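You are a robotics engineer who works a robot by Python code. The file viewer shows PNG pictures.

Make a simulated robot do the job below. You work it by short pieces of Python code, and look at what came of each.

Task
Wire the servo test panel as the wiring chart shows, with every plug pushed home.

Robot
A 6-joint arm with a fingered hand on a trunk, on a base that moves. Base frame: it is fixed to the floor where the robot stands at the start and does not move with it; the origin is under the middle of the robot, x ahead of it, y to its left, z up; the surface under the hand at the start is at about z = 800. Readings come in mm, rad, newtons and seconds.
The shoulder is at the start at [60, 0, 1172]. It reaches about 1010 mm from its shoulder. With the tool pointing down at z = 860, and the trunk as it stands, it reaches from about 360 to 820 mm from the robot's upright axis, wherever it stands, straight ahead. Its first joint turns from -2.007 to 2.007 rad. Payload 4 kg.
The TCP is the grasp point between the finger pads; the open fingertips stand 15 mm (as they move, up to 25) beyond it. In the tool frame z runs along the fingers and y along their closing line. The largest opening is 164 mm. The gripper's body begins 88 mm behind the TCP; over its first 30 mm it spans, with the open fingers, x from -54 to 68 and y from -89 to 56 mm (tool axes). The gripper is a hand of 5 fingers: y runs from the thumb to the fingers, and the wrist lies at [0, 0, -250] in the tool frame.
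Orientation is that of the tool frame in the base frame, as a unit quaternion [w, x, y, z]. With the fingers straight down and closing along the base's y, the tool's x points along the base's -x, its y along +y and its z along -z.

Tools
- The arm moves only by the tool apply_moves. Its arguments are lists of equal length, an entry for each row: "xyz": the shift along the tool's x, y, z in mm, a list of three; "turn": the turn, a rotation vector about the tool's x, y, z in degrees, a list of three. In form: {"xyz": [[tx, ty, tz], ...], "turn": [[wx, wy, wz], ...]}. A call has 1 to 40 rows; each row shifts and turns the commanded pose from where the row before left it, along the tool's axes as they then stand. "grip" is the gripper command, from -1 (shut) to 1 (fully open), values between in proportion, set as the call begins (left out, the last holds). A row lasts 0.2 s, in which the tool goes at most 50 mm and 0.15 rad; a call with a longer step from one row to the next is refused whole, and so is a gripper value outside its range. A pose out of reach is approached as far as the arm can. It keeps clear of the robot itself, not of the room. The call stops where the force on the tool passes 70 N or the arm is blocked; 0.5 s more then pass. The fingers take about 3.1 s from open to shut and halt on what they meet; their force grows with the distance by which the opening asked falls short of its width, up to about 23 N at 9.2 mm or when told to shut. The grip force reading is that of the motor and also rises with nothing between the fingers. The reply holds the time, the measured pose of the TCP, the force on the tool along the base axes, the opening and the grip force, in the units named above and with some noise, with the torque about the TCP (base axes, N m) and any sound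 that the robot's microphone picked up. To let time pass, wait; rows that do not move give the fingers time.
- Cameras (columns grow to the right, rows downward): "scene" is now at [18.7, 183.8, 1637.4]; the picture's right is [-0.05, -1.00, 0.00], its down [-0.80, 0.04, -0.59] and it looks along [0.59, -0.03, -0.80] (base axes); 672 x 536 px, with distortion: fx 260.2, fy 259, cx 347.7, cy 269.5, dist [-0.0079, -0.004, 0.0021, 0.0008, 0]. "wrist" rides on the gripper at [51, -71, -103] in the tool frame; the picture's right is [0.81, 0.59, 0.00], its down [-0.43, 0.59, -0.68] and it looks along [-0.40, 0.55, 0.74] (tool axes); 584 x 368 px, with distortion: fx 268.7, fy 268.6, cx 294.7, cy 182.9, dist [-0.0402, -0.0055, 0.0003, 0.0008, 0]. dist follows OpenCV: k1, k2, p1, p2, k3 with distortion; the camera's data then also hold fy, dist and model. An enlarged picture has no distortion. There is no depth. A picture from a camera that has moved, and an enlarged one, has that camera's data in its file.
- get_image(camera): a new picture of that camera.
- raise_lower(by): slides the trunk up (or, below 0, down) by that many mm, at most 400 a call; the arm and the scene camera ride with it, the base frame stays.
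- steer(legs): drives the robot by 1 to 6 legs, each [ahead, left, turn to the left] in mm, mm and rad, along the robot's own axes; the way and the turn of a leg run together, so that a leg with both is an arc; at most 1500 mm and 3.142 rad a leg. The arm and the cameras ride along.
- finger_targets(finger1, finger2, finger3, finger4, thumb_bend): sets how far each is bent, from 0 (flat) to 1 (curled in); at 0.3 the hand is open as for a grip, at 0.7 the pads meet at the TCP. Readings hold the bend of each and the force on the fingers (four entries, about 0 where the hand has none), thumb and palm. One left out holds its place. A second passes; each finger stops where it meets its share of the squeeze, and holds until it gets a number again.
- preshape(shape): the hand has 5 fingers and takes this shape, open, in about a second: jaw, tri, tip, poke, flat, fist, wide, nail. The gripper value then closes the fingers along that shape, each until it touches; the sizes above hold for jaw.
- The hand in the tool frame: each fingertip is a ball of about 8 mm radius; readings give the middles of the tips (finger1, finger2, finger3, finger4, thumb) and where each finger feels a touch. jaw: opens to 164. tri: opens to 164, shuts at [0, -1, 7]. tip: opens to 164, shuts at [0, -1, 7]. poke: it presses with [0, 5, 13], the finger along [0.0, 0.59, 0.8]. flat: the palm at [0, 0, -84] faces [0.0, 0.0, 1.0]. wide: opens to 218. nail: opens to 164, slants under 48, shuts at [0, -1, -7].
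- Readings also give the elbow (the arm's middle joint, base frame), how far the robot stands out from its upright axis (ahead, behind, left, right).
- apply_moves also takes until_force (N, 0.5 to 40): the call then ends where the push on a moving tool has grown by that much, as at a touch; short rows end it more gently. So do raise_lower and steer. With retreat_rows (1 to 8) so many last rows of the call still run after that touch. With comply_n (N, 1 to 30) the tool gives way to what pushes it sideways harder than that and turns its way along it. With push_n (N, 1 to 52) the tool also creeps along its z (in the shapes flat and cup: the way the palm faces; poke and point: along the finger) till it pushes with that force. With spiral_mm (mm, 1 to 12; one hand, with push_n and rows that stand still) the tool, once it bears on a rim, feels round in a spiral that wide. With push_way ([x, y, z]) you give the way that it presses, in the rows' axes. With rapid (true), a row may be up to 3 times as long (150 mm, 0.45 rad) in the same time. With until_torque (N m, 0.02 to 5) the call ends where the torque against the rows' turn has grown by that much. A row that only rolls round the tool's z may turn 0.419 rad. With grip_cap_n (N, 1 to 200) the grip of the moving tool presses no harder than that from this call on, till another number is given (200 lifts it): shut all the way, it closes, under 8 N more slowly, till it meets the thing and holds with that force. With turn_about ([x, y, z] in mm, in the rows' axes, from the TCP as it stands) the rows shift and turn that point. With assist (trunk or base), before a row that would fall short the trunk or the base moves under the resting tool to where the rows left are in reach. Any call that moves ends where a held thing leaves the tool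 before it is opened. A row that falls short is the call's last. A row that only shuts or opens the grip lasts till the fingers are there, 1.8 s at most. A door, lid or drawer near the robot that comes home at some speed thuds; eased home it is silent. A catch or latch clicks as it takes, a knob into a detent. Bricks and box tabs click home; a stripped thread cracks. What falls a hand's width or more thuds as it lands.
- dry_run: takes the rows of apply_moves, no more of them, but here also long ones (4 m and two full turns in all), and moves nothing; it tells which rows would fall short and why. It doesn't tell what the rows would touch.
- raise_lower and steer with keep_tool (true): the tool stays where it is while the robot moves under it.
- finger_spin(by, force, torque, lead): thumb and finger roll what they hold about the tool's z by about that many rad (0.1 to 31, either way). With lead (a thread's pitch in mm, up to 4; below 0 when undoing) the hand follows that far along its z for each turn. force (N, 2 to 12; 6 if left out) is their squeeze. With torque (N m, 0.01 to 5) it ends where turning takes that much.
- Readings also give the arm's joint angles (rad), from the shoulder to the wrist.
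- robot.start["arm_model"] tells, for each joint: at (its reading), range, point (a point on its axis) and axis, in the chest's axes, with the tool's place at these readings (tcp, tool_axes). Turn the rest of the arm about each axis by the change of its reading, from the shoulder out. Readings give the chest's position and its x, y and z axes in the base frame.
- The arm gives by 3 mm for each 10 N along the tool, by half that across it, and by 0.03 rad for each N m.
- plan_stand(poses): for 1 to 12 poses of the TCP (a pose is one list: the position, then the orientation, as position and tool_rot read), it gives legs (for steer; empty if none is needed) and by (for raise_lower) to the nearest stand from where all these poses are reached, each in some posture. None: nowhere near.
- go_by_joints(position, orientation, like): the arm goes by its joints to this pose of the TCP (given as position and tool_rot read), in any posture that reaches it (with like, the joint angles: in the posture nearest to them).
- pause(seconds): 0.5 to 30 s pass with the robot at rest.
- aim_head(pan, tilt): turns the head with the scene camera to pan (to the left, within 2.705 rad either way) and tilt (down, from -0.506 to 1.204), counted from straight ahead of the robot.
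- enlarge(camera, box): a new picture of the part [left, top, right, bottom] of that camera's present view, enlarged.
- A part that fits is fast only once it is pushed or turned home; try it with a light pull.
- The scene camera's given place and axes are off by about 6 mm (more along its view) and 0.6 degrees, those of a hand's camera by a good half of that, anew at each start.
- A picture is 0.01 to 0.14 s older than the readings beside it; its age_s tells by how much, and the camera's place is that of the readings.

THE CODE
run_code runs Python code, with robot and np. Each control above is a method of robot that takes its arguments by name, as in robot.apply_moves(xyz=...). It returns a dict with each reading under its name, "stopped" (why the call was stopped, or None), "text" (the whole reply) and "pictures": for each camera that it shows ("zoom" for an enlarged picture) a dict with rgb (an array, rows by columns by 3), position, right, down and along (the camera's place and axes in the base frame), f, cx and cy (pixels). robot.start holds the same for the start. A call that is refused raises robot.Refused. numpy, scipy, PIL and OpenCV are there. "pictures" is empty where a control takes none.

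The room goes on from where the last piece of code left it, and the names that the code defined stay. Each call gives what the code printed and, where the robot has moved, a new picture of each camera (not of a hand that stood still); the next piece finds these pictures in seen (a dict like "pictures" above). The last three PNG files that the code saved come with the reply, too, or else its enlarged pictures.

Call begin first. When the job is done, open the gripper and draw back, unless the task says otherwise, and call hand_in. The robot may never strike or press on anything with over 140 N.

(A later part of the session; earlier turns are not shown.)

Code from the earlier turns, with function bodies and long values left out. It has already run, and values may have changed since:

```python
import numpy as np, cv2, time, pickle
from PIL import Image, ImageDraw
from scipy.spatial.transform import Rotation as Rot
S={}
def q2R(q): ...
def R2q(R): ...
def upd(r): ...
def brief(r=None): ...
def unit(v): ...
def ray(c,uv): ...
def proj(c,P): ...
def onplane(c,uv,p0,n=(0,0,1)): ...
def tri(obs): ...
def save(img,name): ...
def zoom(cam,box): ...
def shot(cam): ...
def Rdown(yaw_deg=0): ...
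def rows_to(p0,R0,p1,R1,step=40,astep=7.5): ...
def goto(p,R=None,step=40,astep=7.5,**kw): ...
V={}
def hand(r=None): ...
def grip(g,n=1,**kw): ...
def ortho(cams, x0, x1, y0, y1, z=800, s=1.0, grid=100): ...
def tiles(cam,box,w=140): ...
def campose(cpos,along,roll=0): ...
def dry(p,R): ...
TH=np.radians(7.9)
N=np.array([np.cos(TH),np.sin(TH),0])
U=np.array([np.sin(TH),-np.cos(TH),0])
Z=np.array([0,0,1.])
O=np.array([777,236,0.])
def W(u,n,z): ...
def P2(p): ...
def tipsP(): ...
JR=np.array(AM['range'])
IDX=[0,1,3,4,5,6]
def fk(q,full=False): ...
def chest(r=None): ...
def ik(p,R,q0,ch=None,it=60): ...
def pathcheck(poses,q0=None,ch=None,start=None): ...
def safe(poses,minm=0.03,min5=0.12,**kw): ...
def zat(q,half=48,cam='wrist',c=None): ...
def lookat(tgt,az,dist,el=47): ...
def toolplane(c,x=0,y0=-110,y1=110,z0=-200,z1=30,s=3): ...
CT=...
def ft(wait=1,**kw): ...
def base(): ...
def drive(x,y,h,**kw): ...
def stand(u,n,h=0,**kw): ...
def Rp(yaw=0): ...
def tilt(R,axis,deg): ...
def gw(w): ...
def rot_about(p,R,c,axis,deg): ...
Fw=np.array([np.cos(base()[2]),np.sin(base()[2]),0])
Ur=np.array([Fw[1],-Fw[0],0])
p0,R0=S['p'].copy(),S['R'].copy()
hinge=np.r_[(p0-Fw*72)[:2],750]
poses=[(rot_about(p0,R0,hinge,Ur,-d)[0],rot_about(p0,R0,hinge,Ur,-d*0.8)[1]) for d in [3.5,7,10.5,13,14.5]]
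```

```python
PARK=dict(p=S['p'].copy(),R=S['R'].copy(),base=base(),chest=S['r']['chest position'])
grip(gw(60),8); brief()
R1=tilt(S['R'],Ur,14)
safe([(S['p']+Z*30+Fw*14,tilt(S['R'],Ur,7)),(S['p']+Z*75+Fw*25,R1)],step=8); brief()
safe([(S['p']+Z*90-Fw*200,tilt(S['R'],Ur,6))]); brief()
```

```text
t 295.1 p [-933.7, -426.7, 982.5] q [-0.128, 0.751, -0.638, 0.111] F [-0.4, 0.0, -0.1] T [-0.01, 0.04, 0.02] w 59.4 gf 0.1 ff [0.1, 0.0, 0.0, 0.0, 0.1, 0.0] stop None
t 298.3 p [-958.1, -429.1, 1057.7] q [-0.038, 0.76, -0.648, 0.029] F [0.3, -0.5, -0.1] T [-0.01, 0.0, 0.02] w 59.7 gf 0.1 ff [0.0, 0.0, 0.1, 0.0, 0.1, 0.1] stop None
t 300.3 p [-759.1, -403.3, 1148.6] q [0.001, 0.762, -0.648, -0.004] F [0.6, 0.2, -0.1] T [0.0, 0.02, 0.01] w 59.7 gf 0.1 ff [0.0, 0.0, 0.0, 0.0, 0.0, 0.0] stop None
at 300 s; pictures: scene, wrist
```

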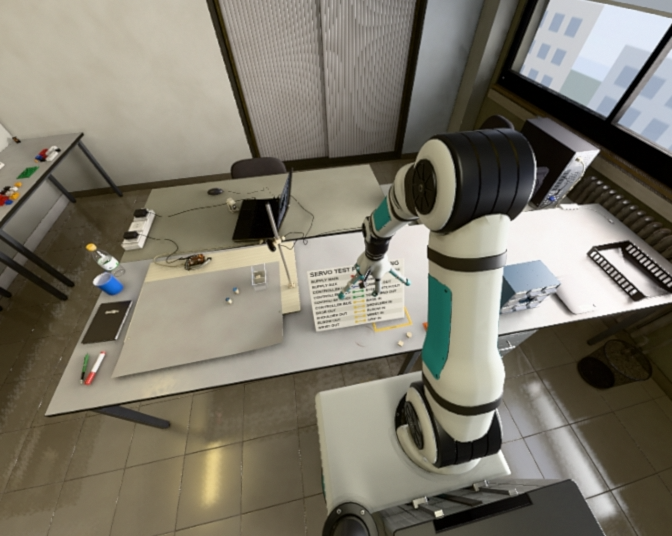

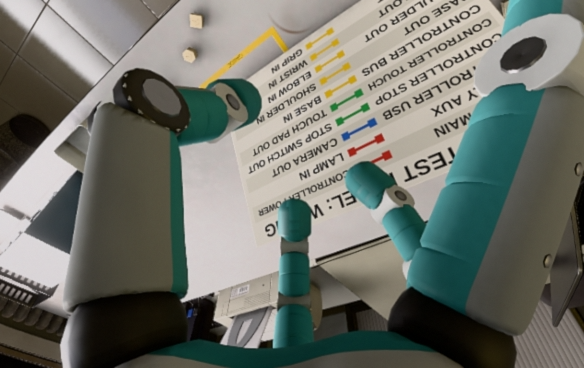

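```python
p=W(330,-790,0); drive(p[0],p[1],base()[2]); 
r=upd(robot.steer(legs=[[0,0,1.6],[0,0,float(TH-base()[2]-1.6)]])); stand(330,-790); print(base(),P2(np.r_[base()[:2],0]))
upd(robot.preshape(shape='jaw'))
safe([(W(700,-500,1200),Rp(-90))]); 
upd(robot.aim_head(pan=-0.2,tilt=0.8))
upd(robot.raise_lower(by=-300))
c=shot('scene'); V['full']=c
z=zat(W(170,-35,920),70,'scene',c); z2=zat(W(480,-35,920),70,'scene',c); V['fullL']=z; V['fullR']=z2
```

```text
[  42.6   -199.5      0.138] [ 330.428 -787.287    0.   ]
at 321 s; pictures: scene, wrist, 294_zoom.png, 295_zoom.png
```

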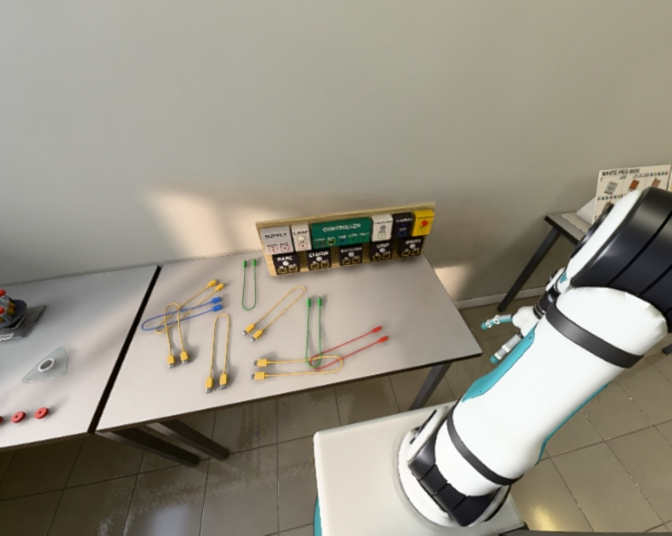

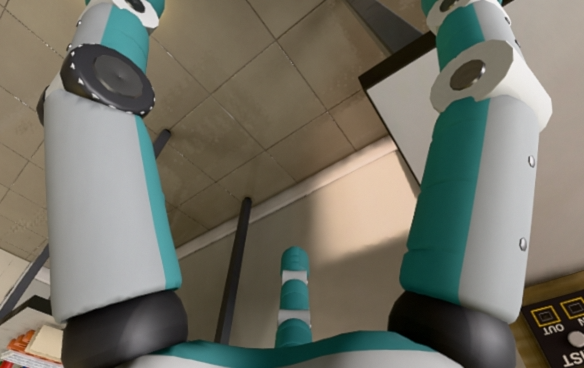

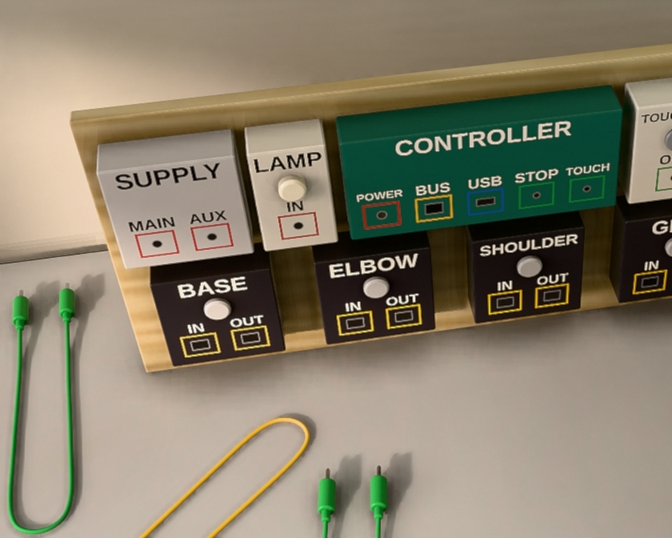

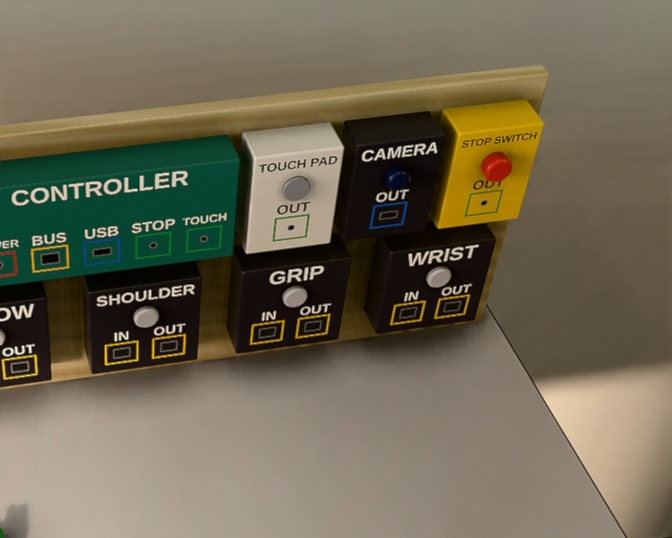

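```python
safe([(S['p']+Z*200,S['R'])]); upd(robot.raise_lower(by=40))
SOCK=dict(MAIN=(42,970,'r'),AUX=(82,970,'r'),LAMP=(146,970,'r'),POWER=(210,970,'r'),BUS=(250,970,'y'),USB=(290,970,'b'),STOP=(330,970,'g'),TOUCH=(370,970,'g'),PAD=(445,970,'g'),CAM=(525,970,'b'),SW=(600,970,'g'),
 BASE_IN=(54,860,'y'),BASE_OUT=(94,860,'y'),ELB_IN=(179,860,'y'),ELB_OUT=(219,860,'y'),SH_IN=(304,860,'y'),SH_OUT=(344,860,'y'),GRIP_IN=(429,860,'y'),GRIP_OUT=(469,860,'y'),WR_IN=(554,860,'y'),WR_OUT=(594,860,'y'))
print(P2(onplane(V['fullR'],[(291,227),(388,215),(484,203),(408,312),(267,331),(204,239)],W(0,-35,0),N)))
OPEN=np.array([[86,-28,7,10],[53,73,7,10],[-53,73,7,10],[-86,-28,7,10],[0,-90,7,10],[51,-71,-110,28],[0,0,-105,58],[0,0,-190,45],[0,0,-250,60]],float)
def clear(p,R,sph=OPEN):
    Q=P2(p+sph[:,:3]@R.T); r=sph[:,3]
    dt=Q[:,2]-800-r
    dn_=np.maximum(-50-Q[:,1],0); dz=np.maximum(Q[:,2]-1062,0); du=np.maximum(np.maximum(-Q[:,0],Q[:,0]-650),0)
    dp=np.sqrt(dn_**2+dz**2+du**2)-r
    return min(dt.min(),dp.min())
def pathclear(p0,R0,p1,R1,sph=OPEN):
    rv=Rot.from_matrix(R0.T@R1).as_rotvec()
    return min(clear(p0+s*(p1-p0),R0@Rot.from_rotvec(rv*s).as_matrix(),sph) for s in np.linspace(0,1,15))
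safe([(W(330,-300,1080),tilt(Rp(-90),U,25))])
rng=np.random.default_rng(1); CAL=[]; tries=0
while len(CAL)<26 and tries<3000:
    tries+=1
    tu=[80,200,330,450,570][len(CAL)%5] if len(CAL)%10<5 else [570,450,330,200,80][len(CAL)%5]
    tgt=W(tu,-35,rng.uniform(870,970)); az=np.degrees(TH)+rng.uniform(-35,35); el=rng.uniform(10,50); dist=rng.uniform(200,300)
    d=np.array([np.cos(np.radians(az))*np.cos(np.radians(el)),np.sin(np.radians(az))*np.cos(np.radians(el)),-np.sin(np.radians(el))])
    p,R=campose(tgt-d*dist,d,rng.uniform(-130,130))
    if pathclear(S['p'],S['R'],p,R)<22: continue
    q,m,m5=pathcheck([(p,R)])
    if m<0.12 or m5<0.25: continue
    r=goto(p,R)
    if r['stopped']: print(r['stopped']); break
    upd(robot.pause(seconds=1.0)); c=shot('wrist'); CAL.append((c,S['p'].copy(),S['R'].copy()))
print(len(CAL),tries)
save(np.vstack([np.hstack([cv2.resize(CAL[i*5+j][0]['rgb'],(234,147)) for j in range(5)]) for i in range(len(CAL)//5)]),'a.png')
```

```text
[[438.946 -35.    970.172]
 [518.695 -35.    969.509]
 [599.492 -35.    968.965]
 [553.918 -35.    859.92 ]
 [428.507 -35.    861.166]
 [369.057 -35.    969.527]]
Traceback (most recent call last):
  File "code38", line 15, in <module>
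    safe([(W(330,-300,1080),tilt(Rp(-90),U,25))])
    ~~~~^^^^^^^^^^^^^^^^^^^^^^^^^^^^^^^^^^^^^^^^^
  File "code19", line 3, in safe
    if m<minm or m5<min5: raise Exception(f'path bad: margin {m} j5 {m5} q {q}')
                          ^^^^^^^^^^^^^^^^^^^^^^^^^^^^^^^^^^^^^^^^^^^^^^^^^^^^^^
Exception: path bad: margin 0.02 j5 0.56 q [-0.002 -0.221  0.     2.369 -0.003  0.558  0.002]
at 324 s; pictures: scene, wrist
```

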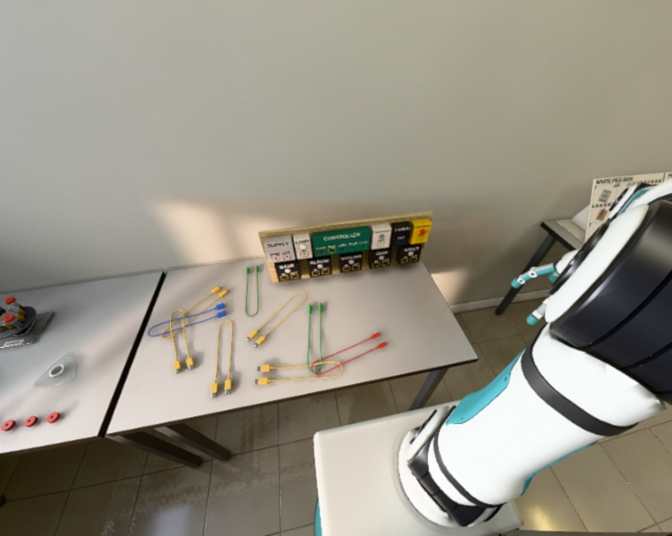

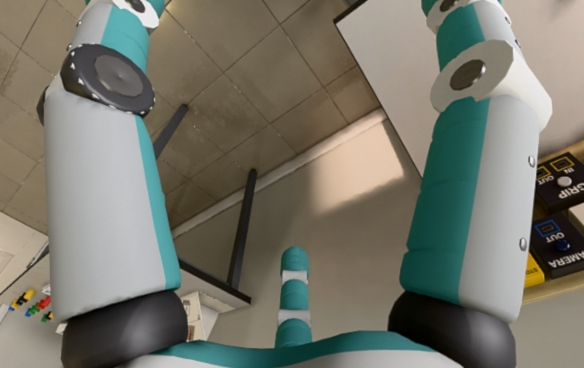

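```python
SOCK['PAD']=(439,970,'g'); SOCK['CAM']=(519,970,'b')
stand(330,-880)
safe([(W(330,-300,1080),tilt(Rp(-90),U,25))])
rng=np.random.default_rng(1); CAL=[]; tries=0
while len(CAL)<26 and tries<3000:
    tries+=1
    tu=[80,200,330,450,570][len(CAL)%5] if len(CAL)%10<5 else [570,450,330,200,80][len(CAL)%5]
    tgt=W(tu,-35,rng.uniform(870,970)); az=np.degrees(TH)+rng.uniform(-35,35); el=rng.uniform(10,50); dist=rng.uniform(200,300)
    d=np.array([np.cos(np.radians(az))*np.cos(np.radians(el)),np.sin(np.radians(az))*np.cos(np.radians(el)),-np.sin(np.radians(el))])
    p,R=campose(tgt-d*dist,d,rng.uniform(-130,130))
    if pathclear(S['p'],S['R'],p,R)<22: continue
    q,m,m5=pathcheck([(p,R)])
    if m<0.12 or m5<0.25: continue
    r=goto(p,R)
    if r['stopped']: print(r['stopped']); break
    upd(robot.pause(seconds=1.0)); c=shot('wrist'); CAL.append((c,S['p'].copy(),S['R'].copy()))
print(len(CAL),tries)
save(np.vstack([np.hstack([cv2.resize(CAL[i*5+j][0]['rgb'],(234,147)) for j in range(5)]) for i in range(len(CAL)//5)]),'a.png')
```

```text
26 370
at 419 s; pictures: scene, wrist, a.png
```

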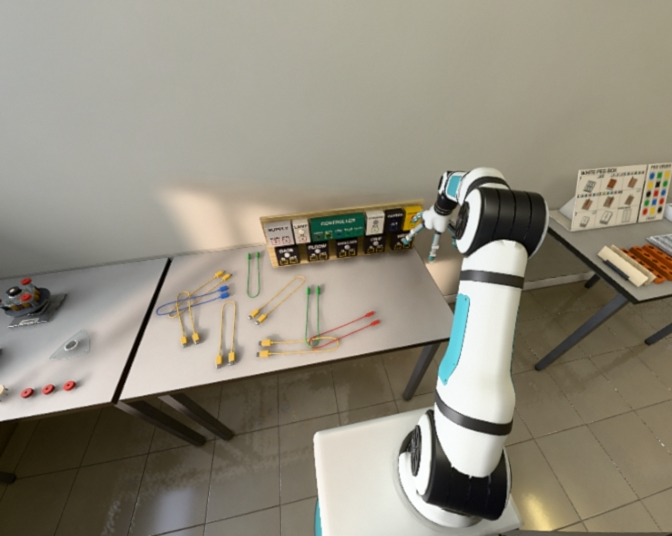

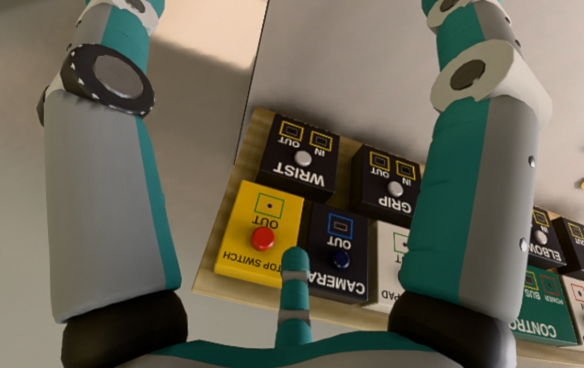

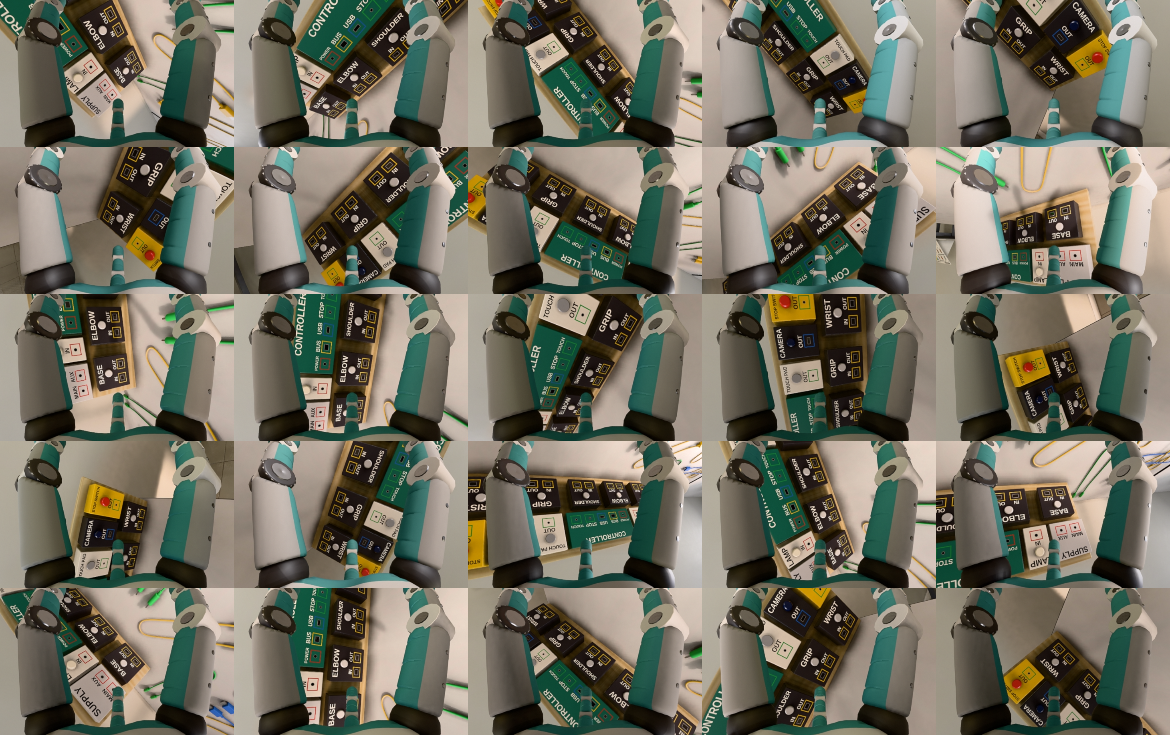

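```python
def rectify(c,p0,eu,ev,hw,hh,s=4):
    us=np.arange(-hw*s,hw*s+1)/s; vs=np.arange(-hh*s,hh*s+1)/s; Vv,Uu=np.meshgrid(vs,us,indexing='ij')
    P=np.array(p0)+Uu.reshape(-1,1)*eu+Vv.reshape(-1,1)*ev
    uv=proj(c,P).astype(np.float32); h,w=c['rgb'].shape[:2]
    inside=(uv[:,0].min()>1 and uv[:,1].min()>1 and uv[:,0].max()<w-2 and uv[:,1].max()<h-2)
    return cv2.remap(np.ascontiguousarray(c['rgb']),uv[:,0].reshape(Uu.shape),uv[:,1].reshape(Uu.shape),cv2.INTER_CUBIC),inside
im,_=rectify(V['wAb'],W(74,-35,860),U,-Z,40,20,8); 
g=im[160,:,0].astype(float); print(np.where(np.diff((g>120).astype(int)))[0]/8-40)
g=im[:,150,0].astype(float); print(np.where(np.diff((g>120).astype(int)))[0]/8-20)
def frame_tmpl(s=4,w=28,h=22,t=1.7,m=2.5):
    us=np.arange(-(w/2+m)*s,(w/2+m)*s+1)/s; vs=np.arange(-(h/2+m)*s,(h/2+m)*s+1)/s; Vv,Uu=np.meshgrid(vs,us,indexing='ij')
    d=np.maximum(np.abs(Uu)-w/2,np.abs(Vv)-h/2)
    T=np.exp(-((d+t/2)/0.9)**2/2); mask=(d>-4.2)
    return T.astype(np.float32),mask.astype(np.float32)
FT,FM=frame_tmpl()
def findframe(c,p0,search=8,s=4):
    if (p0-np.array(c['position']))@np.array(c['along'])<30: return None
    im,ins=rectify(c,p0,U,-Z,16.5+search,13.5+search,s)
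    best=None
    im=im.astype(np.float32)
    for ch in [im.mean(2),im[...,0],im[...,1],im[...,2],im[...,1]-im[...,2],im[...,0]-im[...,1]]:
        r=cv2.matchTemplate(np.ascontiguousarray(ch),FT,cv2.TM_CCOEFF_NORMED,mask=FM); r=np.abs(np.nan_to_num(r,posinf=0,neginf=0))
        i,j=np.unravel_index(r.argmax(),r.shape)
        if 0<i<r.shape[0]-1 and 0<j<r.shape[1]-1 and (best is None or r[i,j]>best[0]):
            dj=0.5*(r[i,j-1]-r[i,j+1])/(r[i,j-1]-2*r[i,j]+r[i,j+1]); di=0.5*(r[i-1,j]-r[i+1,j])/(r[i-1,j]-2*r[i,j]+r[i+1,j])
            best=(float(r[i,j]),(j+dj)/s-search,-((i+di)/s-search))
    return best
OBS=[]
for i,(c,p,R) in enumerate(CAL):
    for k,(u,z,col) in SOCK.items():
        p0=W(u,-35,z); uv=proj(c,p0)
        if not(20<uv[0]<564 and 15<uv[1]<350): continue
        b=findframe(c,p0)
        if b and b[0]>0.85: OBS.append((i,k,proj(c,p0+U*b[1]+Z*b[2]),b))
print(len(OBS),{k:sum(o[1]==k for o in OBS) for k in SOCK})
from scipy.optimize import least_squares
def camfix(c,x):
    A=np.c_[c['right'],c['down'],c['along']]; A2=A@Rot.from_rotvec(x[3:6]).as_matrix()
    d=dict(c); d['position']=np.array(c['position'])+A@x[:3]; d['right'],d['down'],d['along']=A2.T; return d
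keys=list(SOCK)
def model(x,k):
    u=x[10+keys.index(k)]; z=x[8] if SOCK[k][1]>900 else x[9]
    return W(u,x[6]+x[7]*(u-325),z)
def resid(x):
    cs=[camfix(c[0],x) for c in CAL]
    e=np.concatenate([proj(cs[i],model(x,k))-uv for i,k,uv,b in OBS])
    return np.r_[e,0.01*(x[10:]-x0[10:])]
x0=np.r_[np.zeros(6),-35,0,970,860,[SOCK[k][0] for k in keys]]
sol=least_squares(resid,x0,loss='soft_l1',f_scale=0.5); x=sol.x
print(x[:3],np.degrees(x[3:6]),x[6:10]); print(dict(zip(keys,x[10:].round(2))))
e=resid(x)[:2*len(OBS)].reshape(-1,2); print('rms',e.std(0))
for i in range(len(CAL)):
    m=[j for j,o in enumerate(OBS) if o[0]==i]
    if m: print(i,len(m),e[m].mean(0).round(2),e[m].std(0).round(2),end=' | ')
```

```text
[-35.125 -34.375 -21.5   -20.75  -15.625 -13.875  -2.5    -0.625   4.5     5.25   18.     18.75   23.875  25.625]
[-12.25  -10.5    -6.375   4.25    9.     10.75   19.75 ]
116 {'MAIN': 3, 'AUX': 4, 'LAMP': 7, 'POWER': 7, 'BUS': 7, 'USB': 6, 'STOP': 5, 'TOUCH': 3, 'PAD': 5, 'CAM': 3, 'SW': 1, 'BASE_IN': 6, 'BASE_OUT': 6, 'ELB_IN': 8, 'ELB_OUT': 8, 'SH_IN': 9, 'SH_OUT': 9, 'GRIP_IN': 6, 'GRIP_OUT': 6, 'WR_IN': 5, 'WR_OUT': 2}
[ 1.848 -0.347  0.378] [-0.308 -0.455 -0.056] [-31.052   0.003 969.427 859.8  ]
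{'MAIN': np.float64(34.68), 'AUX': np.float64(74.8), 'LAMP': np.float64(139.14), 'POWER': np.float64(201.69), 'BUS': np.float64(241.73), 'USB': np.float64(282.16), 'STOP': np.float64(322.13), 'TOUCH': np.float64(362.02), 'PAD': np.float64(431.17), 'CAM': np.float64(511.15), 'SW': np.float64(591.92), 'BASE_IN': np.float64(47.26), 'BASE_OUT': np.float64(87.21), 'ELB_IN': np.float64(171.94), 'ELB_OUT': np.float64(211.7), 'SH_IN': np.float64(296.49), 'SH_OUT': np.float64(336.34), 'GRIP_IN': np.float64(421.22), 'GRIP_OUT': np.float64(461.21), 'WR_IN': np.float64(546.16), 'WR_OUT': np.float64(586.65)}
rms [0.545 0.507]
0 8 [-0.16  0.34] [0.2  0.15] | 1 9 [0.26 0.23] [0.16 0.23] | 2 5 [-0.85 -0.25] [0.17 0.12] | 3 3 [-1.15 -0.23] [0.17 0.18] | 4 2 [-0.75 -0.44] [0.14 0.08] | 6 1 [-0.12 -0.36] [0. 0.] | 7 6 [-0.4   0.01] [0.18 0.15] | 8 4 [ 0.46 -0.38] [0.11 0.14] | 10 7 [-0.29 -0.39] [0.11 0.23] | 11 8 [ 0.21 -0.09] [0.15 0.13] | 12 10 [-0.34 -0.25] [0.17 0.23] | 13 6 [ 0.72 -0.32] [0.3  0.16] | 14 3 [0.06 0.22] [0.06 0.23] | 15 4 [-0.07  0.17] [0.11 0.12] | 17 10 [0.12 0.27] [0.27 0.11] | 18 12 [0.76 1.06] [0.22 0.26] | 19 4 [-0.73  0.14] [0.29 0.08] | 21 3 [-0.02 -0.75] [0.34 0.08] | 23 4 [ 0.76 -0.47] [0.17 0.4 ] | 24 3 [-0.84  0.56] [0.14 0.18] | 25 4 [-0.06 -0.76] [0.06 0.09] |
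at 419 s; pictures: none, as the robot has not moved
```

```python
XC=x[:6].copy()
def setframe(o,th):
    global O,TH,N,U
    O=np.array(o,float);TH=th;N=np.array([np.cos(TH),np.sin(TH),0]);U=np.array([np.sin(TH),-np.cos(TH),0])
mid=W(325,x[6],0); th=TH+x[7]; setframe(O,th); setframe(mid-325*U+35*N,th)
us=dict(MAIN=34.7,AUX=74.7,LAMP=139.2,POWER=201.9,BUS=241.9,USB=281.9,STOP=321.9,TOUCH=361.9,PAD=431.2,CAM=511.2,SW=591.5,BASE_IN=47.2,BASE_OUT=87.2,ELB_IN=171.8,ELB_OUT=211.8,SH_IN=296.5,SH_OUT=336.5,GRIP_IN=421.2,GRIP_OUT=461.2,WR_IN=546.1,WR_OUT=586.1)
SOCK={k:(us[k],969.6 if v[1]>900 else 859.6,v[2]) for k,v in SOCK.items()}
def sock(k): return W(SOCK[k][0],-35,SOCK[k][1])
_shot,_zoom=shot,zoom
def shot(cam):
    c=robot.get_image(camera=cam)['pictures'][cam]; return camfix(c,XC) if cam=='wrist' else c
def zoom(cam,box):
    c=robot.enlarge(camera=cam,box=[int(round(b)) for b in box])['pictures']['zoom']; return camfix(c,XC) if cam=='wrist' else c
CT=camfix(CT,XC); print(CT['position'],O,np.degrees(TH))
safe([(W(330,-330,1100),tilt(Rp(-90),U,20))])
upd(robot.aim_head(pan=-0.25,tilt=0.75))
ims=[]
upd(robot.preshape(shape='poke')); upd(robot.pause(seconds=2)); hand(); ims.append(shot('wrist')['rgb'])
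ft(thumb_bend=0.55,finger3=0.55,wait=2); hand(); ims.append(shot('wrist')['rgb'])
ft(thumb_bend=0.66,finger3=0.66,wait=2); hand(); ims.append(shot('wrist')['rgb'])
ft(finger4=1.0,wait=2); hand(); ims.append(shot('wrist')['rgb'])
save(np.vstack([np.hstack(ims[:2]),np.hstack(ims[2:])]),'a.png')
```

```text
[  52.496  -69.914 -102.487] [780.082 236.516   0.   ] 8.045283643870174
poke w 0.0 bend [0.75, 0.75, 0.75, 0.76, 0.84] tips [[25.9, -9.5, -32.3], [16.6, 21.4, -31.1], [-16.5, 22.1, -30.8], [-25.5, -7.7, -31.8], [-0.4, -0.2, 6.0]]
fingers w 37.4 bend [0.75, 0.75, 0.6, 0.76, 0.55] tips [[25.9, -9.5, -32.3], [16.6, 21.4, -31.1], [-19.5, 25.3, 0.4], [-25.5, -7.7, -31.8], [0.3, -35.0, 4.1]]
fingers w 30.3 bend [0.75, 0.75, 0.66, 0.76, 0.68] tips [[25.9, -9.5, -32.3], [16.6, 21.4, -31.1], [-10.0, 12.8, 5.9], [-25.5, -7.7, -31.8], [0.0, -14.2, 5.1]]
fingers w 30.3 bend [0.75, 0.75, 0.66, 1.0, 0.68] tips [[25.9, -9.5, -32.3], [16.6, 21.4, -31.1], [-10.0, 12.8, 5.9], [18.5, 5.7, -47.4], [0.0, -14.2, 5.1]]
at 436 s; pictures: scene, wrist, a.png
```

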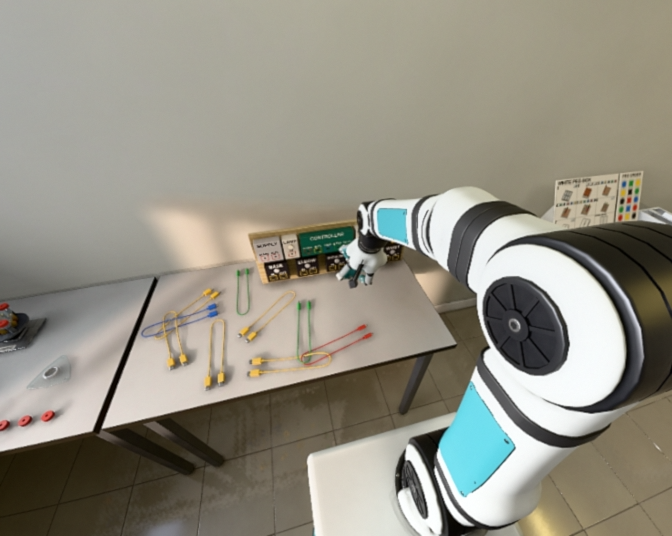

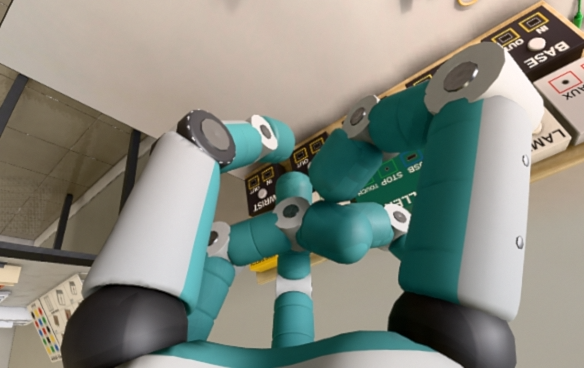

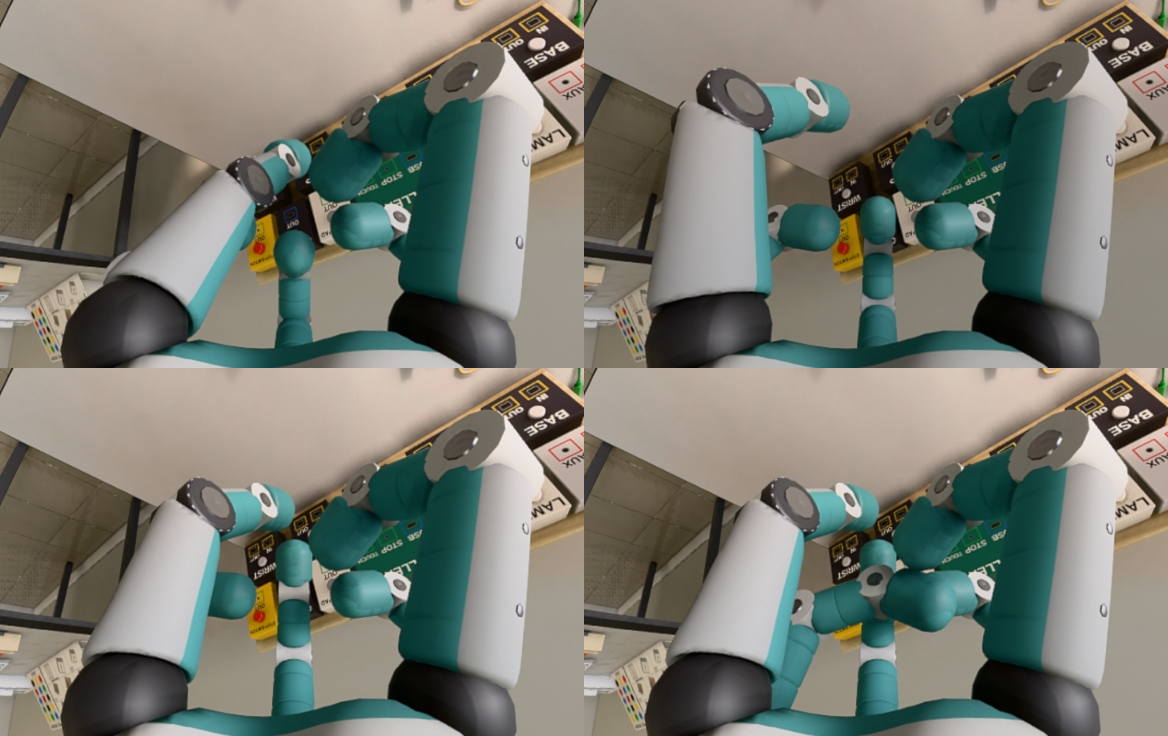

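```python
FT_=np.array([-0.951,-0.309,0]); RT_=np.array([0.309,-0.951,0]); ZT_=np.array([0,0,1.])
def Gtool(alpha):
    a=FT_*np.cos(np.radians(alpha))+ZT_*np.sin(np.radians(alpha)); up=FT_*np.sin(np.radians(alpha))-ZT_*np.cos(np.radians(alpha))
    a=unit(a);up=unit(up); return np.c_[a,np.cross(up,a),up]   # columns: axis, left, up
PC=np.array([-4.6,-1.5,6.5])
def Rz(deg): return Rot.from_euler('z',deg,degrees=True).as_matrix()
def gpose(center,az,alpha=28):
    """tool pose with pinch centre at center, plug axis at azimuth az (deg, relative to N, ccw)"""
    R=Rz(np.degrees(TH)+az)@Gtool(alpha).T
    return np.array(center)-R@PC,R
p,R=gpose(W(200,-330,1080),-70); print(pathcheck([(p,R)]))
for az in [0,-90,90]: print(az,pathcheck([gpose(W(200,-330,1080),az)]))
p,R=gpose(W(150,-330,1080),90); safe([(p,R)])
upd(robot.aim_head(pan=0.0,tilt=0.75))
def gplane(c,center,a,s=3,x0=-150,x1=90,z0=-30,z1=190):
    xs=np.arange(x0,x1,1/s); zs=np.arange(z1,z0,-1/s); Zz,X=np.meshgrid(zs,xs,indexing='ij')
    uv=proj(c,center+X.reshape(-1,1)*a+Zz.reshape(-1,1)*Z).astype(np.float32)
    im=cv2.remap(np.ascontiguousarray(c['rgb']),uv[:,0].reshape(X.shape),uv[:,1].reshape(X.shape),cv2.INTER_CUBIC)
    I=Image.fromarray(im);d=ImageDraw.Draw(I)
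    for x in range(-140,81,20):
        d.text(((x-x0)*s,2),str(x),fill=(255,0,0))
        for z in range(-20,190,20): d.ellipse([(x-x0)*s-1,(z1-z)*s-1,(x-x0)*s+1,(z1-z)*s+1],fill=(255,0,0))
    for z in range(-20,190,20): d.text((2,(z1-z)*s),str(z),fill=(255,0,0))
    return np.array(I)
cen=S['p']+S['R']@PC
save(gplane(zat(cen+Z*70+U*30,56,'scene'),cen,-U),'a.png')
```

```text
(array([-0.5  ,  0.297,  0.   ,  1.784, -0.524,  1.191,  0.062]), 0.22, 0.78)
0 (array([-0.335, -0.022,  0.   ,  2.178, -0.301,  0.54 , -1.331]), 0.28, 0.54)
-90 (array([-0.475,  0.405,  0.   ,  1.631, -0.442,  1.365,  0.306]), 0.05, 0.83)
90 (array([-0.008,  0.248,  0.   ,  1.849,  0.552,  1.109,  2.564]), 0.2, 0.77)
at 443 s; pictures: scene, wrist, a.png
```

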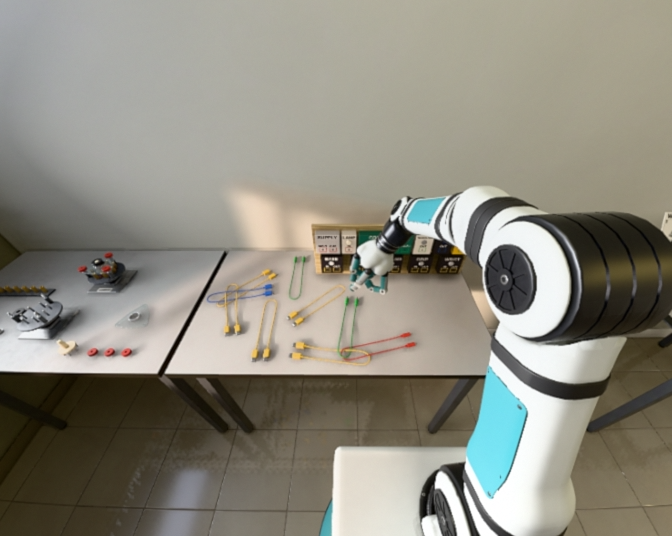

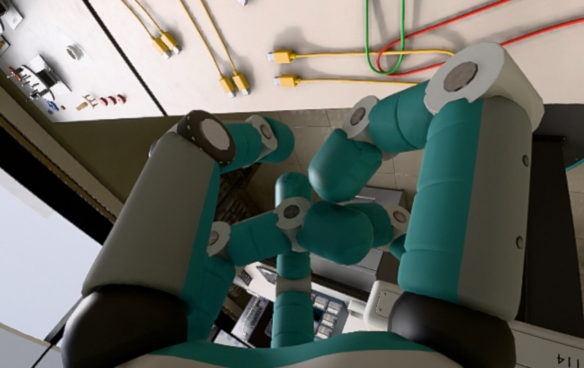

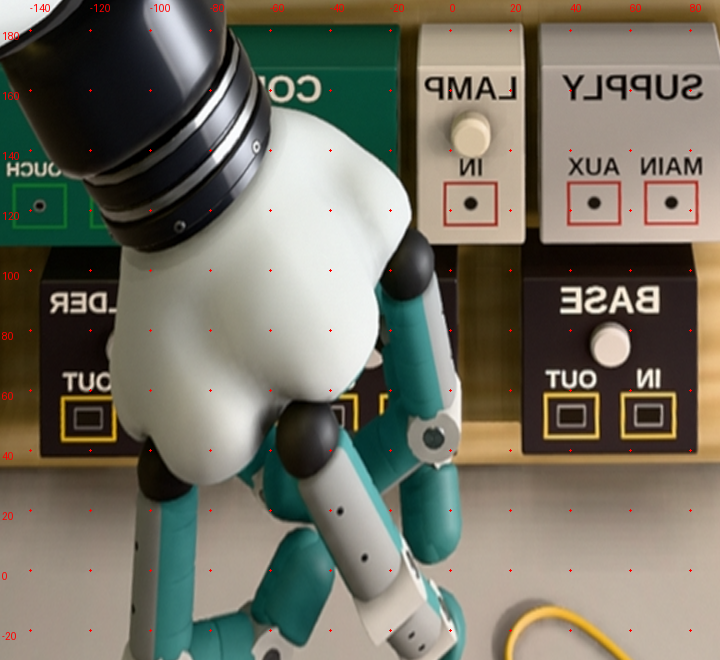

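```python
vis = r'''
from scipy.optimize import least_squares
PL={'y':dict(kind='box',L=27.0,W=17.0,H=13.0,tip=12.),'b':dict(kind='box',L=27.0,W=17.0,H=12.0,tip=9.),'g':dict(kind='cyl',L=28.0,W=13.0,H=13.0,tip=12.),'r':dict(kind='cyl',L=28.0,W=13.0,H=13.0,tip=9.)}
def cmask(rgb,col):
    h=cv2.cvtColor(np.ascontiguousarray(rgb).astype(np.float32)/255,cv2.COLOR_RGB2HSV); H,Sat,Vv=h[...,0],h[...,1],h[...,2]
    c,w,s0={'y':(43,14,0.52),'b':(220,25,0.3),'g':(128,24,0.42),'r':(4,14,0.52)}[col]
    dh=np.abs((H-c+180)%360-180)
    return (np.clip((w-dh)/4+0.5,0,1)*np.clip((Sat-s0)/0.16+0.5,0,1)*np.clip((Vv-0.08)/0.06,0,1)).astype(np.float32)
def cylpts(x0,x1,r,ch=0.8,n=20):
    a=np.linspace(0,2*np.pi,n,endpoint=False)
    return np.vstack([np.c_[np.full(n,x),rr*np.cos(a),rr*np.sin(a)] for x,rr in [(x0,r-ch),(x0+ch,r),(x1-ch,r),(x1,r-ch)]])
def parts(col,d=None):
    d=d or PL[col]; L,Wd,H=d['L'],d['W'],d['H']
    if d['kind']=='box':
        ch=0.6; b=[]
        for sx in(-1,1):
            for sy in(-1,1):
                for sz in(-1,1):
                    c=np.array([sx*L/2,sy*Wd/2,sz*H/2]); s=np.array([sx,sy,sz])
                    for k in range(3):
                        e=np.ones(3)*ch; e[k]=0; b.append(c-s*e)
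        body=np.array(b)
    else: body=cylpts(-L/2,L/2,Wd/2)
    return [body,cylpts(-L/2-8,-L/2+1,3.4),cylpts(-L/2-14,-L/2-6,1.6,0.1,10)]
def rendmask(c,pts,cen,Rm,box,ss=2):
    u0,v0,u1,v1=box; im=np.zeros(((v1-v0)*ss,(u1-u0)*ss),np.uint8)
    for P in pts:
        uv=((proj(c,cen+P@Rm.T)-[u0,v0]+0.5)*ss-0.5)
        hull=cv2.convexHull(np.round(uv*16).astype(np.int32)); cv2.fillConvexPoly(im,hull,255,cv2.LINE_8,4)
    return cv2.resize(im,(u1-u0,v1-v0),interpolation=cv2.INTER_AREA).astype(np.float32)/255
def fitplug(views,col,posef,x0,steps,prior=None,dimsf=None,sigs=(3.0,1.0,0.35),ign=None):
    """views: cams; posef(x)->(cen,R)"""
    x=np.array(x0,float); x0=x.copy(); steps=np.array(steps,float); Ms=[cmask(c['rgb'],col) for c in views]
    for sg in sigs:
        cen,Rm=posef(x); data=[]
        for j,(c,M) in enumerate(zip(views,Ms)):
            ppm=c['f']/((cen-c['position'])@c['along']); pts=parts(col,dimsf(x) if dimsf else None)
            uv=proj(c,cen+np.vstack(pts)@Rm.T); m=(2.0*sg+2)*ppm; h,w=M.shape
            box=(int(max(0,uv[:,0].min()-m)),int(max(0,uv[:,1].min()-m)),int(min(w,uv[:,0].max()+m)),int(min(h,uv[:,1].max()+m)))
            Rr=rendmask(c,pts[:2],cen,Rm,box); dist=cv2.distanceTransform((Rr<0.5).astype(np.uint8),cv2.DIST_L2,3)
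            Wt=(dist<(1.5*sg+1.5)*ppm).astype(np.float32)
            if ign is not None: Wt*=1-ign[j][box[1]:box[3],box[0]:box[2]]
            data.append((c,box,Wt,M[box[1]:box[3],box[0]:box[2]],sg*ppm,ppm))
        def res(xx):
            cen,Rm=posef(xx); pts=parts(col,dimsf(xx) if dimsf else None); o=[]
            for c,box,Wt,M,s,ppm in data:
                k=max(1,int(s/1.2)); o.append(cv2.GaussianBlur((rendmask(c,pts,cen,Rm,box)-M)*Wt,(0,0),s)[::k,::k].ravel()*k/ppm)
            if prior is not None: o.append((xx-x0)*np.array(prior))
            return np.concatenate(o)
        for it in range(8):
            r0=res(x); J=np.stack([(res(x+np.eye(len(x))[i]*steps[i])-res(x-np.eye(len(x))[i]*steps[i]))/2 for i in range(len(x))],1)
            dx=-np.linalg.solve(J.T@J+1e-4*np.eye(len(x)),J.T@r0); dx=np.clip(dx,-12,12)
            for lam in(1,0.5,0.2):
                if (res(x+lam*dx*steps)**2).sum()<(r0**2).sum(): x=x+lam*dx*steps; break
            else: break
            if np.abs(dx).max()<0.1:break
    return x,float((res(x)**2).sum())
def overlay(c,col,cen,Rm,d=None,crop=None):
    im=np.ascontiguousarray(c['rgb']).copy(); d=d or PL[col]
    for P in parts(col,d)[:2]:
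        hull=cv2.convexHull(np.round(proj(c,cen+P@Rm.T)*16).astype(np.int32)); cv2.polylines(im,[hull],True,(255,0,255),1,cv2.LINE_AA,4)
    if d['kind']=='box':
        P=np.array([[1,1,1],[1,-1,1],[-1,-1,1],[-1,1,1]])*np.array([d['L'],d['W'],d['H']])/2
        cv2.polylines(im,[np.round(proj(c,cen+P@Rm.T)*16).astype(np.int32)],True,(255,0,255),1,cv2.LINE_AA,4)
    t=proj(c,cen+Rm[:,0]*(d['L']/2+d['tip'])); cv2.circle(im,(int(t[0]),int(t[1])),3,(0,255,255),-1)
    return im
'''
open('/workdir/vis.py','w').write(vis); exec(vis)
ZT=799.7
def plugR(az,pitch=0,roll=0): return Rz(np.degrees(TH)+az)@Rot.from_euler('yx',[-pitch,roll],degrees=True).as_matrix()
c=shot('scene'); cams=[c]+tiles('scene',[190,240,440,380],130)
def orthoP(cams,u0,u1,n0,n1,z=803,s=1.0,grid=50):
    H=int((n1-n0)*s);Wd=int((u1-u0)*s); ns=n1-(np.arange(H)+.5)/s; us=u0+(np.arange(Wd)+.5)/s
    Nn,Uu=np.meshgrid(ns,us,indexing='ij'); P=O+Uu.reshape(-1,1)*U+Nn.reshape(-1,1)*N+Z*z
    out=np.zeros((H,Wd,3),np.uint8)
    for c in cams:
        uv=proj(c,P).astype(np.float32); h,w=c['rgb'].shape[:2]
        m=((uv[:,0]>=0)&(uv[:,0]<w-1)&(uv[:,1]>=0)&(uv[:,1]<h-1)&(((P-c['position'])@c['along'])>0)).reshape(H,Wd)
        im=cv2.remap(np.ascontiguousarray(c['rgb']),uv[:,0].reshape(H,Wd),uv[:,1].reshape(H,Wd),cv2.INTER_CUBIC); out[m]=im[m]
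    I=Image.fromarray(out);d=ImageDraw.Draw(I)
    for n in range(int(np.ceil(n0/grid))*grid,int(n1)+1,grid):
        d.text((2,(n1-n)*s-5),str(n),fill=(0,0,255))
        for u in range(int(np.ceil(u0/grid))*grid,int(u1)+1,grid):
            a,b=(u-u0)*s,(n1-n)*s; d.line([a-1,b,a+1,b],fill=(0,0,255)); d.line([a,b-1,a,b+1],fill=(0,0,255))
    for u in range(int(np.ceil(u0/grid))*grid,int(u1)+1,grid): d.text(((u-u0)*s-8,2),str(u),fill=(0,0,255))
    return np.array(I)
save(orthoP(cams,-480,680,-490,190,806),'a.png')
```

```text
at 443 s; pictures: a.png
```

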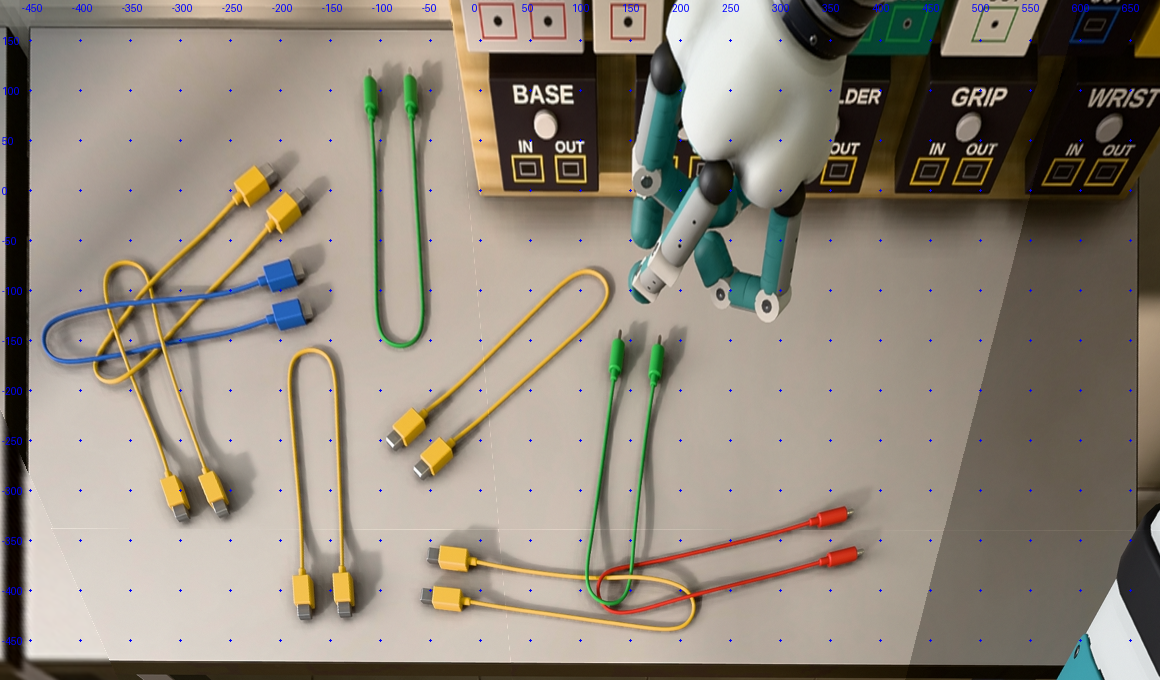

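```python
def chest_for(u,n,h,zc):
    return W(u,n,zc)+N*4, Rz(np.degrees(TH+h))
def ikseed(p,R,ch):
    cp,cR=ch; w=cR.T@(p-R[:,2]*250-cp); j1=-np.arctan2(w[1],w[0]); best=[]
    for j7 in (-2,0,2):
        q,ok,m=ik(p,R,[j1,0.6,0,1.6,0,0.9,j7],ch,40)
        if ok:
            q[6]=(q[6]+np.pi)%(2*np.pi)-np.pi
            if q[5]>0 and abs(q[4])<2 and q[3]>0: return q
    return None
def posescore(poses,ch):
    sc=9;qs=[]
    for p,R in poses:
        q=ikseed(p,R,ch)
        if q is None: return -9,None
        m=np.minimum(q-JR[:,0],JR[:,1]-q)[IDX]; sc=min(sc,m.min(),q[5]-0.25,(q[3]-0.45)); qs.append(q)
    return sc,qs
def curstand():
    b=base(); p=P2(np.r_[b[:2],0]); return p[0],p[1],b[2]-TH,S['r']['chest position'][2]
def findstand(poses,need=0.15,hs=(0,)):
    u0,n0,h0,z0=curstand(); c=[]
    um=np.mean([P2(p)[0] for p,R in poses])
    for h in set(list(hs)+[round(h0,2)] if abs(h0)>0.05 else hs):
      for u in [u0]+list(um+np.array([0,-150,150,-300,300])):
        for n in [n0,-740,-820,-900,-1000]:
            if n<-1010 or u<-600 or u>1000: continue
            for z in [z0,1000,1100,1200,1300,1400,1450]:
                c.append((np.hypot(u-u0,n-n0)+(150 if (u!=u0 or n!=n0) else 0)+0.3*abs(z-z0)+300*abs(h-h0),u,n,h,z))
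    c.sort(); best=(-9,None)
    for cost,u,n,h,z in c:
        sc,qs=posescore(poses,chest_for(u,n,h,z))
        if sc>=need: return (u,n,h,z),sc,qs
        if sc>best[0]: best=(sc,(u,n,h,z),qs)
    return best[1],best[0],best[2]
ALPHA=30
cen=W(-45,-265,ZT+8); p,R=gpose(cen,134,ALPHA)
t=time.time(); print(curstand(),findstand([(p,R),(p-R[:,2]*100,R),(p+Z*150,R)]),time.time()-t)
```

```text
(np.float64(324.5273249055149), np.float64(-880.8708013500184), np.float64(-0.0034166888423814434), 1140.9) ((np.float64(324.5273249055149), -820, 0, 1140.9), np.float64(0.1681694016417299), [array([-0.441,  1.064,  0.   ,  1.272,  0.571,  1.066,  2.153]), array([-0.37 ,  0.955,  0.   ,  1.228,  0.511,  1.226,  2.188]), array([-0.441,  0.809,  0.   ,  1.318,  0.523,  1.246,  2.272])]) 0.47351646423339844
at 443 s; pictures: none, as the robot has not moved
```

```python
PINCH=np.array([[0,-18,7,9],[-10,14,7,9],[0,-52,-40,10],[-30,42,-40,10],[72,-24,-47,10],[45,62,-47,10],[46,-15,-22,9],[28,39,-22,9],[-22,-7,-45,10],[52,-70,-110,26],[0,0,-105,56],[0,0,-190,42],[0,0,-250,58]],float)
def runpath(ps,Rs,**kw):
    xyz=[];turn=[];p0,R0=S['p'],S['R']
    for p,R in zip(ps,Rs):
        a,b=rows_to(p0,R0,p,R,45,8); xyz+=a;turn+=b;p0,R0=p,R
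    for i in range(0,len(xyz),40):
        r=upd(robot.apply_moves(xyz=xyz[i:i+40],turn=turn[i:i+40],**kw))
        if r['stopped']: print('STOPPED',r['stopped']); break
    return r
def jpath(p,R,step=35,astep=7):
    ch=chest(); q0=np.array(S['r']['joint angles']); q1=ikseed(p,R,ch)
    if q1 is None: raise Exception('no ik')
    m=np.minimum(q1-JR[:,0],JR[:,1]-q1)[IDX].min()
    if m<0.03: raise Exception(f'limit {q1}')
    cp,cR=ch; f=lambda q:(cp+cR@fk(q)[0],cR@fk(q)[1])
    d=[f(q0+s*(q1-q0)) for s in np.linspace(0,1,21)]
    L=max(np.linalg.norm(d[i+1][0]-d[i][0]) for i in range(20))*20; A=max(Rot.from_matrix(d[i][1].T@d[i+1][1]).magnitude() for i in range(20))*20
    n=int(max(L/step,np.degrees(A)/astep))+1; e0=S['p']-d[0][0]; ps=[];Rs=[]
    for s in np.linspace(0,1,n+1)[1:]:
        a,b=f(q0+s*(q1-q0)); ps.append(a+e0*(1-s)); Rs.append(b)
    return ps,Rs
def jmove(p,R,minclear=15,sph=None,step=35,**kw):
    ps,Rs=jpath(np.array(p,float),R,step); cl=min(clear(a,b,PINCH if sph is None else sph) for a,b in zip(ps,Rs))
    if cl<minclear: raise Exception(f'clearance {cl}')
    return runpath(ps,Rs,**kw)
def err(p,R): return np.linalg.norm(p-S['p']),np.degrees(Rot.from_matrix(S['R'].T@R).magnitude())
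def settle(t=0.5): return upd(robot.pause(seconds=t))
def fine(p,R,n=3,tol=0.6,atol=0.35,**kw):
    for i in range(n):
        settle(); e=err(p,R)
        if e[0]<tol and e[1]<atol: break
        goto(p,R,**kw)
    else: settle()
    return err(p,R)
def tostand(st):
    u,n,h,z=st; u0,n0,h0,z0=curstand()
    if z>z0+15: upd(robot.raise_lower(by=float(min(400,z-z0))))
    if abs(u-u0)>15 or abs(n-n0)>15 or abs(h-h0)>0.03: stand(u,n,h)
    if z<z0-15:
        dz=z-z0; need=1050-(S['p'][2]+dz)
        if need>0: r=upd(robot.raise_lower(by=float(max(-400,dz)),keep_tool=True))
        else: r=upd(robot.raise_lower(by=float(max(-400,dz))))
        if r['stopped']: print('LOWER',r['stopped'])
BEND_T=lambda r: float(np.interp(r,[8.2,17.6,26.8,49.0],[0.7,0.65,0.6,0.5]))
BEND_F=lambda r: float(np.interp(r,[7.8,18.8,28.5,49.6],[0.7,0.65,0.6,0.5]))
def openpinch(half,wait=0.5):
    r=half/0.951; return ft(thumb_bend=BEND_T(r),finger3=BEND_F(r),wait=wait)
def pinchinfo():
    t=np.array(S['r']['fingertips']); c=(t[2]+t[4])/2; return c,np.linalg.norm(t[2]-t[4])
tostand((250,-800,0,1200)); openpinch(21.5); print(pinchinfo())
p,R=gpose(W(-45,-265,ZT+8),134,ALPHA); jmove(p-R[:,2]*110+Z*60,R); fine(p-R[:,2]*110,R); brief()
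def tablefit(col,cen,az,views,roll=0):
    h=(PL[col]['H'] if roll==0 else PL[col]['W'])/2; c0=P2(cen)
    pf=lambda x:(W(x[0],x[1],ZT+h),plugR(x[2],0,roll))
    x,cost=fitplug(views,col,pf,[c0[0],c0[1],az],[0.25,0.25,1.0],sigs=(5,2,0.8,0.35))
    return x,cost,pf(x)
c=shot('wrist'); M=cmask(c['rgb'],'y')
z=zat(W(-45,-265,ZT+6),56,c=c)
x,cost,(cen,Rm)=tablefit('y',W(-45,-265,ZT+6),134,[z]); print(x,cost)
save(np.hstack([overlay(z,'y',cen,Rm),np.dstack([cmask(z['rgb'],'y')*255]*3)]),'a.png')
```

```text
(array([-6.55, -2.1 ,  5.4 ]), np.float64(42.00488066879848))
t 453.1 p [560.3, 203.4, 906.6] q [-0.124, 0.951, -0.167, -0.228] F [0.6, -0.1, -0.6] T [-0.01, -0.01, 0.0] w 31.9 gf 0.1 ff [0.1, 0.0, 0.1, 0.1, 0.1, 0.0] stop None
[ -49.016 -264.345  133.679] 10.425773525650182
at 453 s; pictures: scene, wrist, a.png
```

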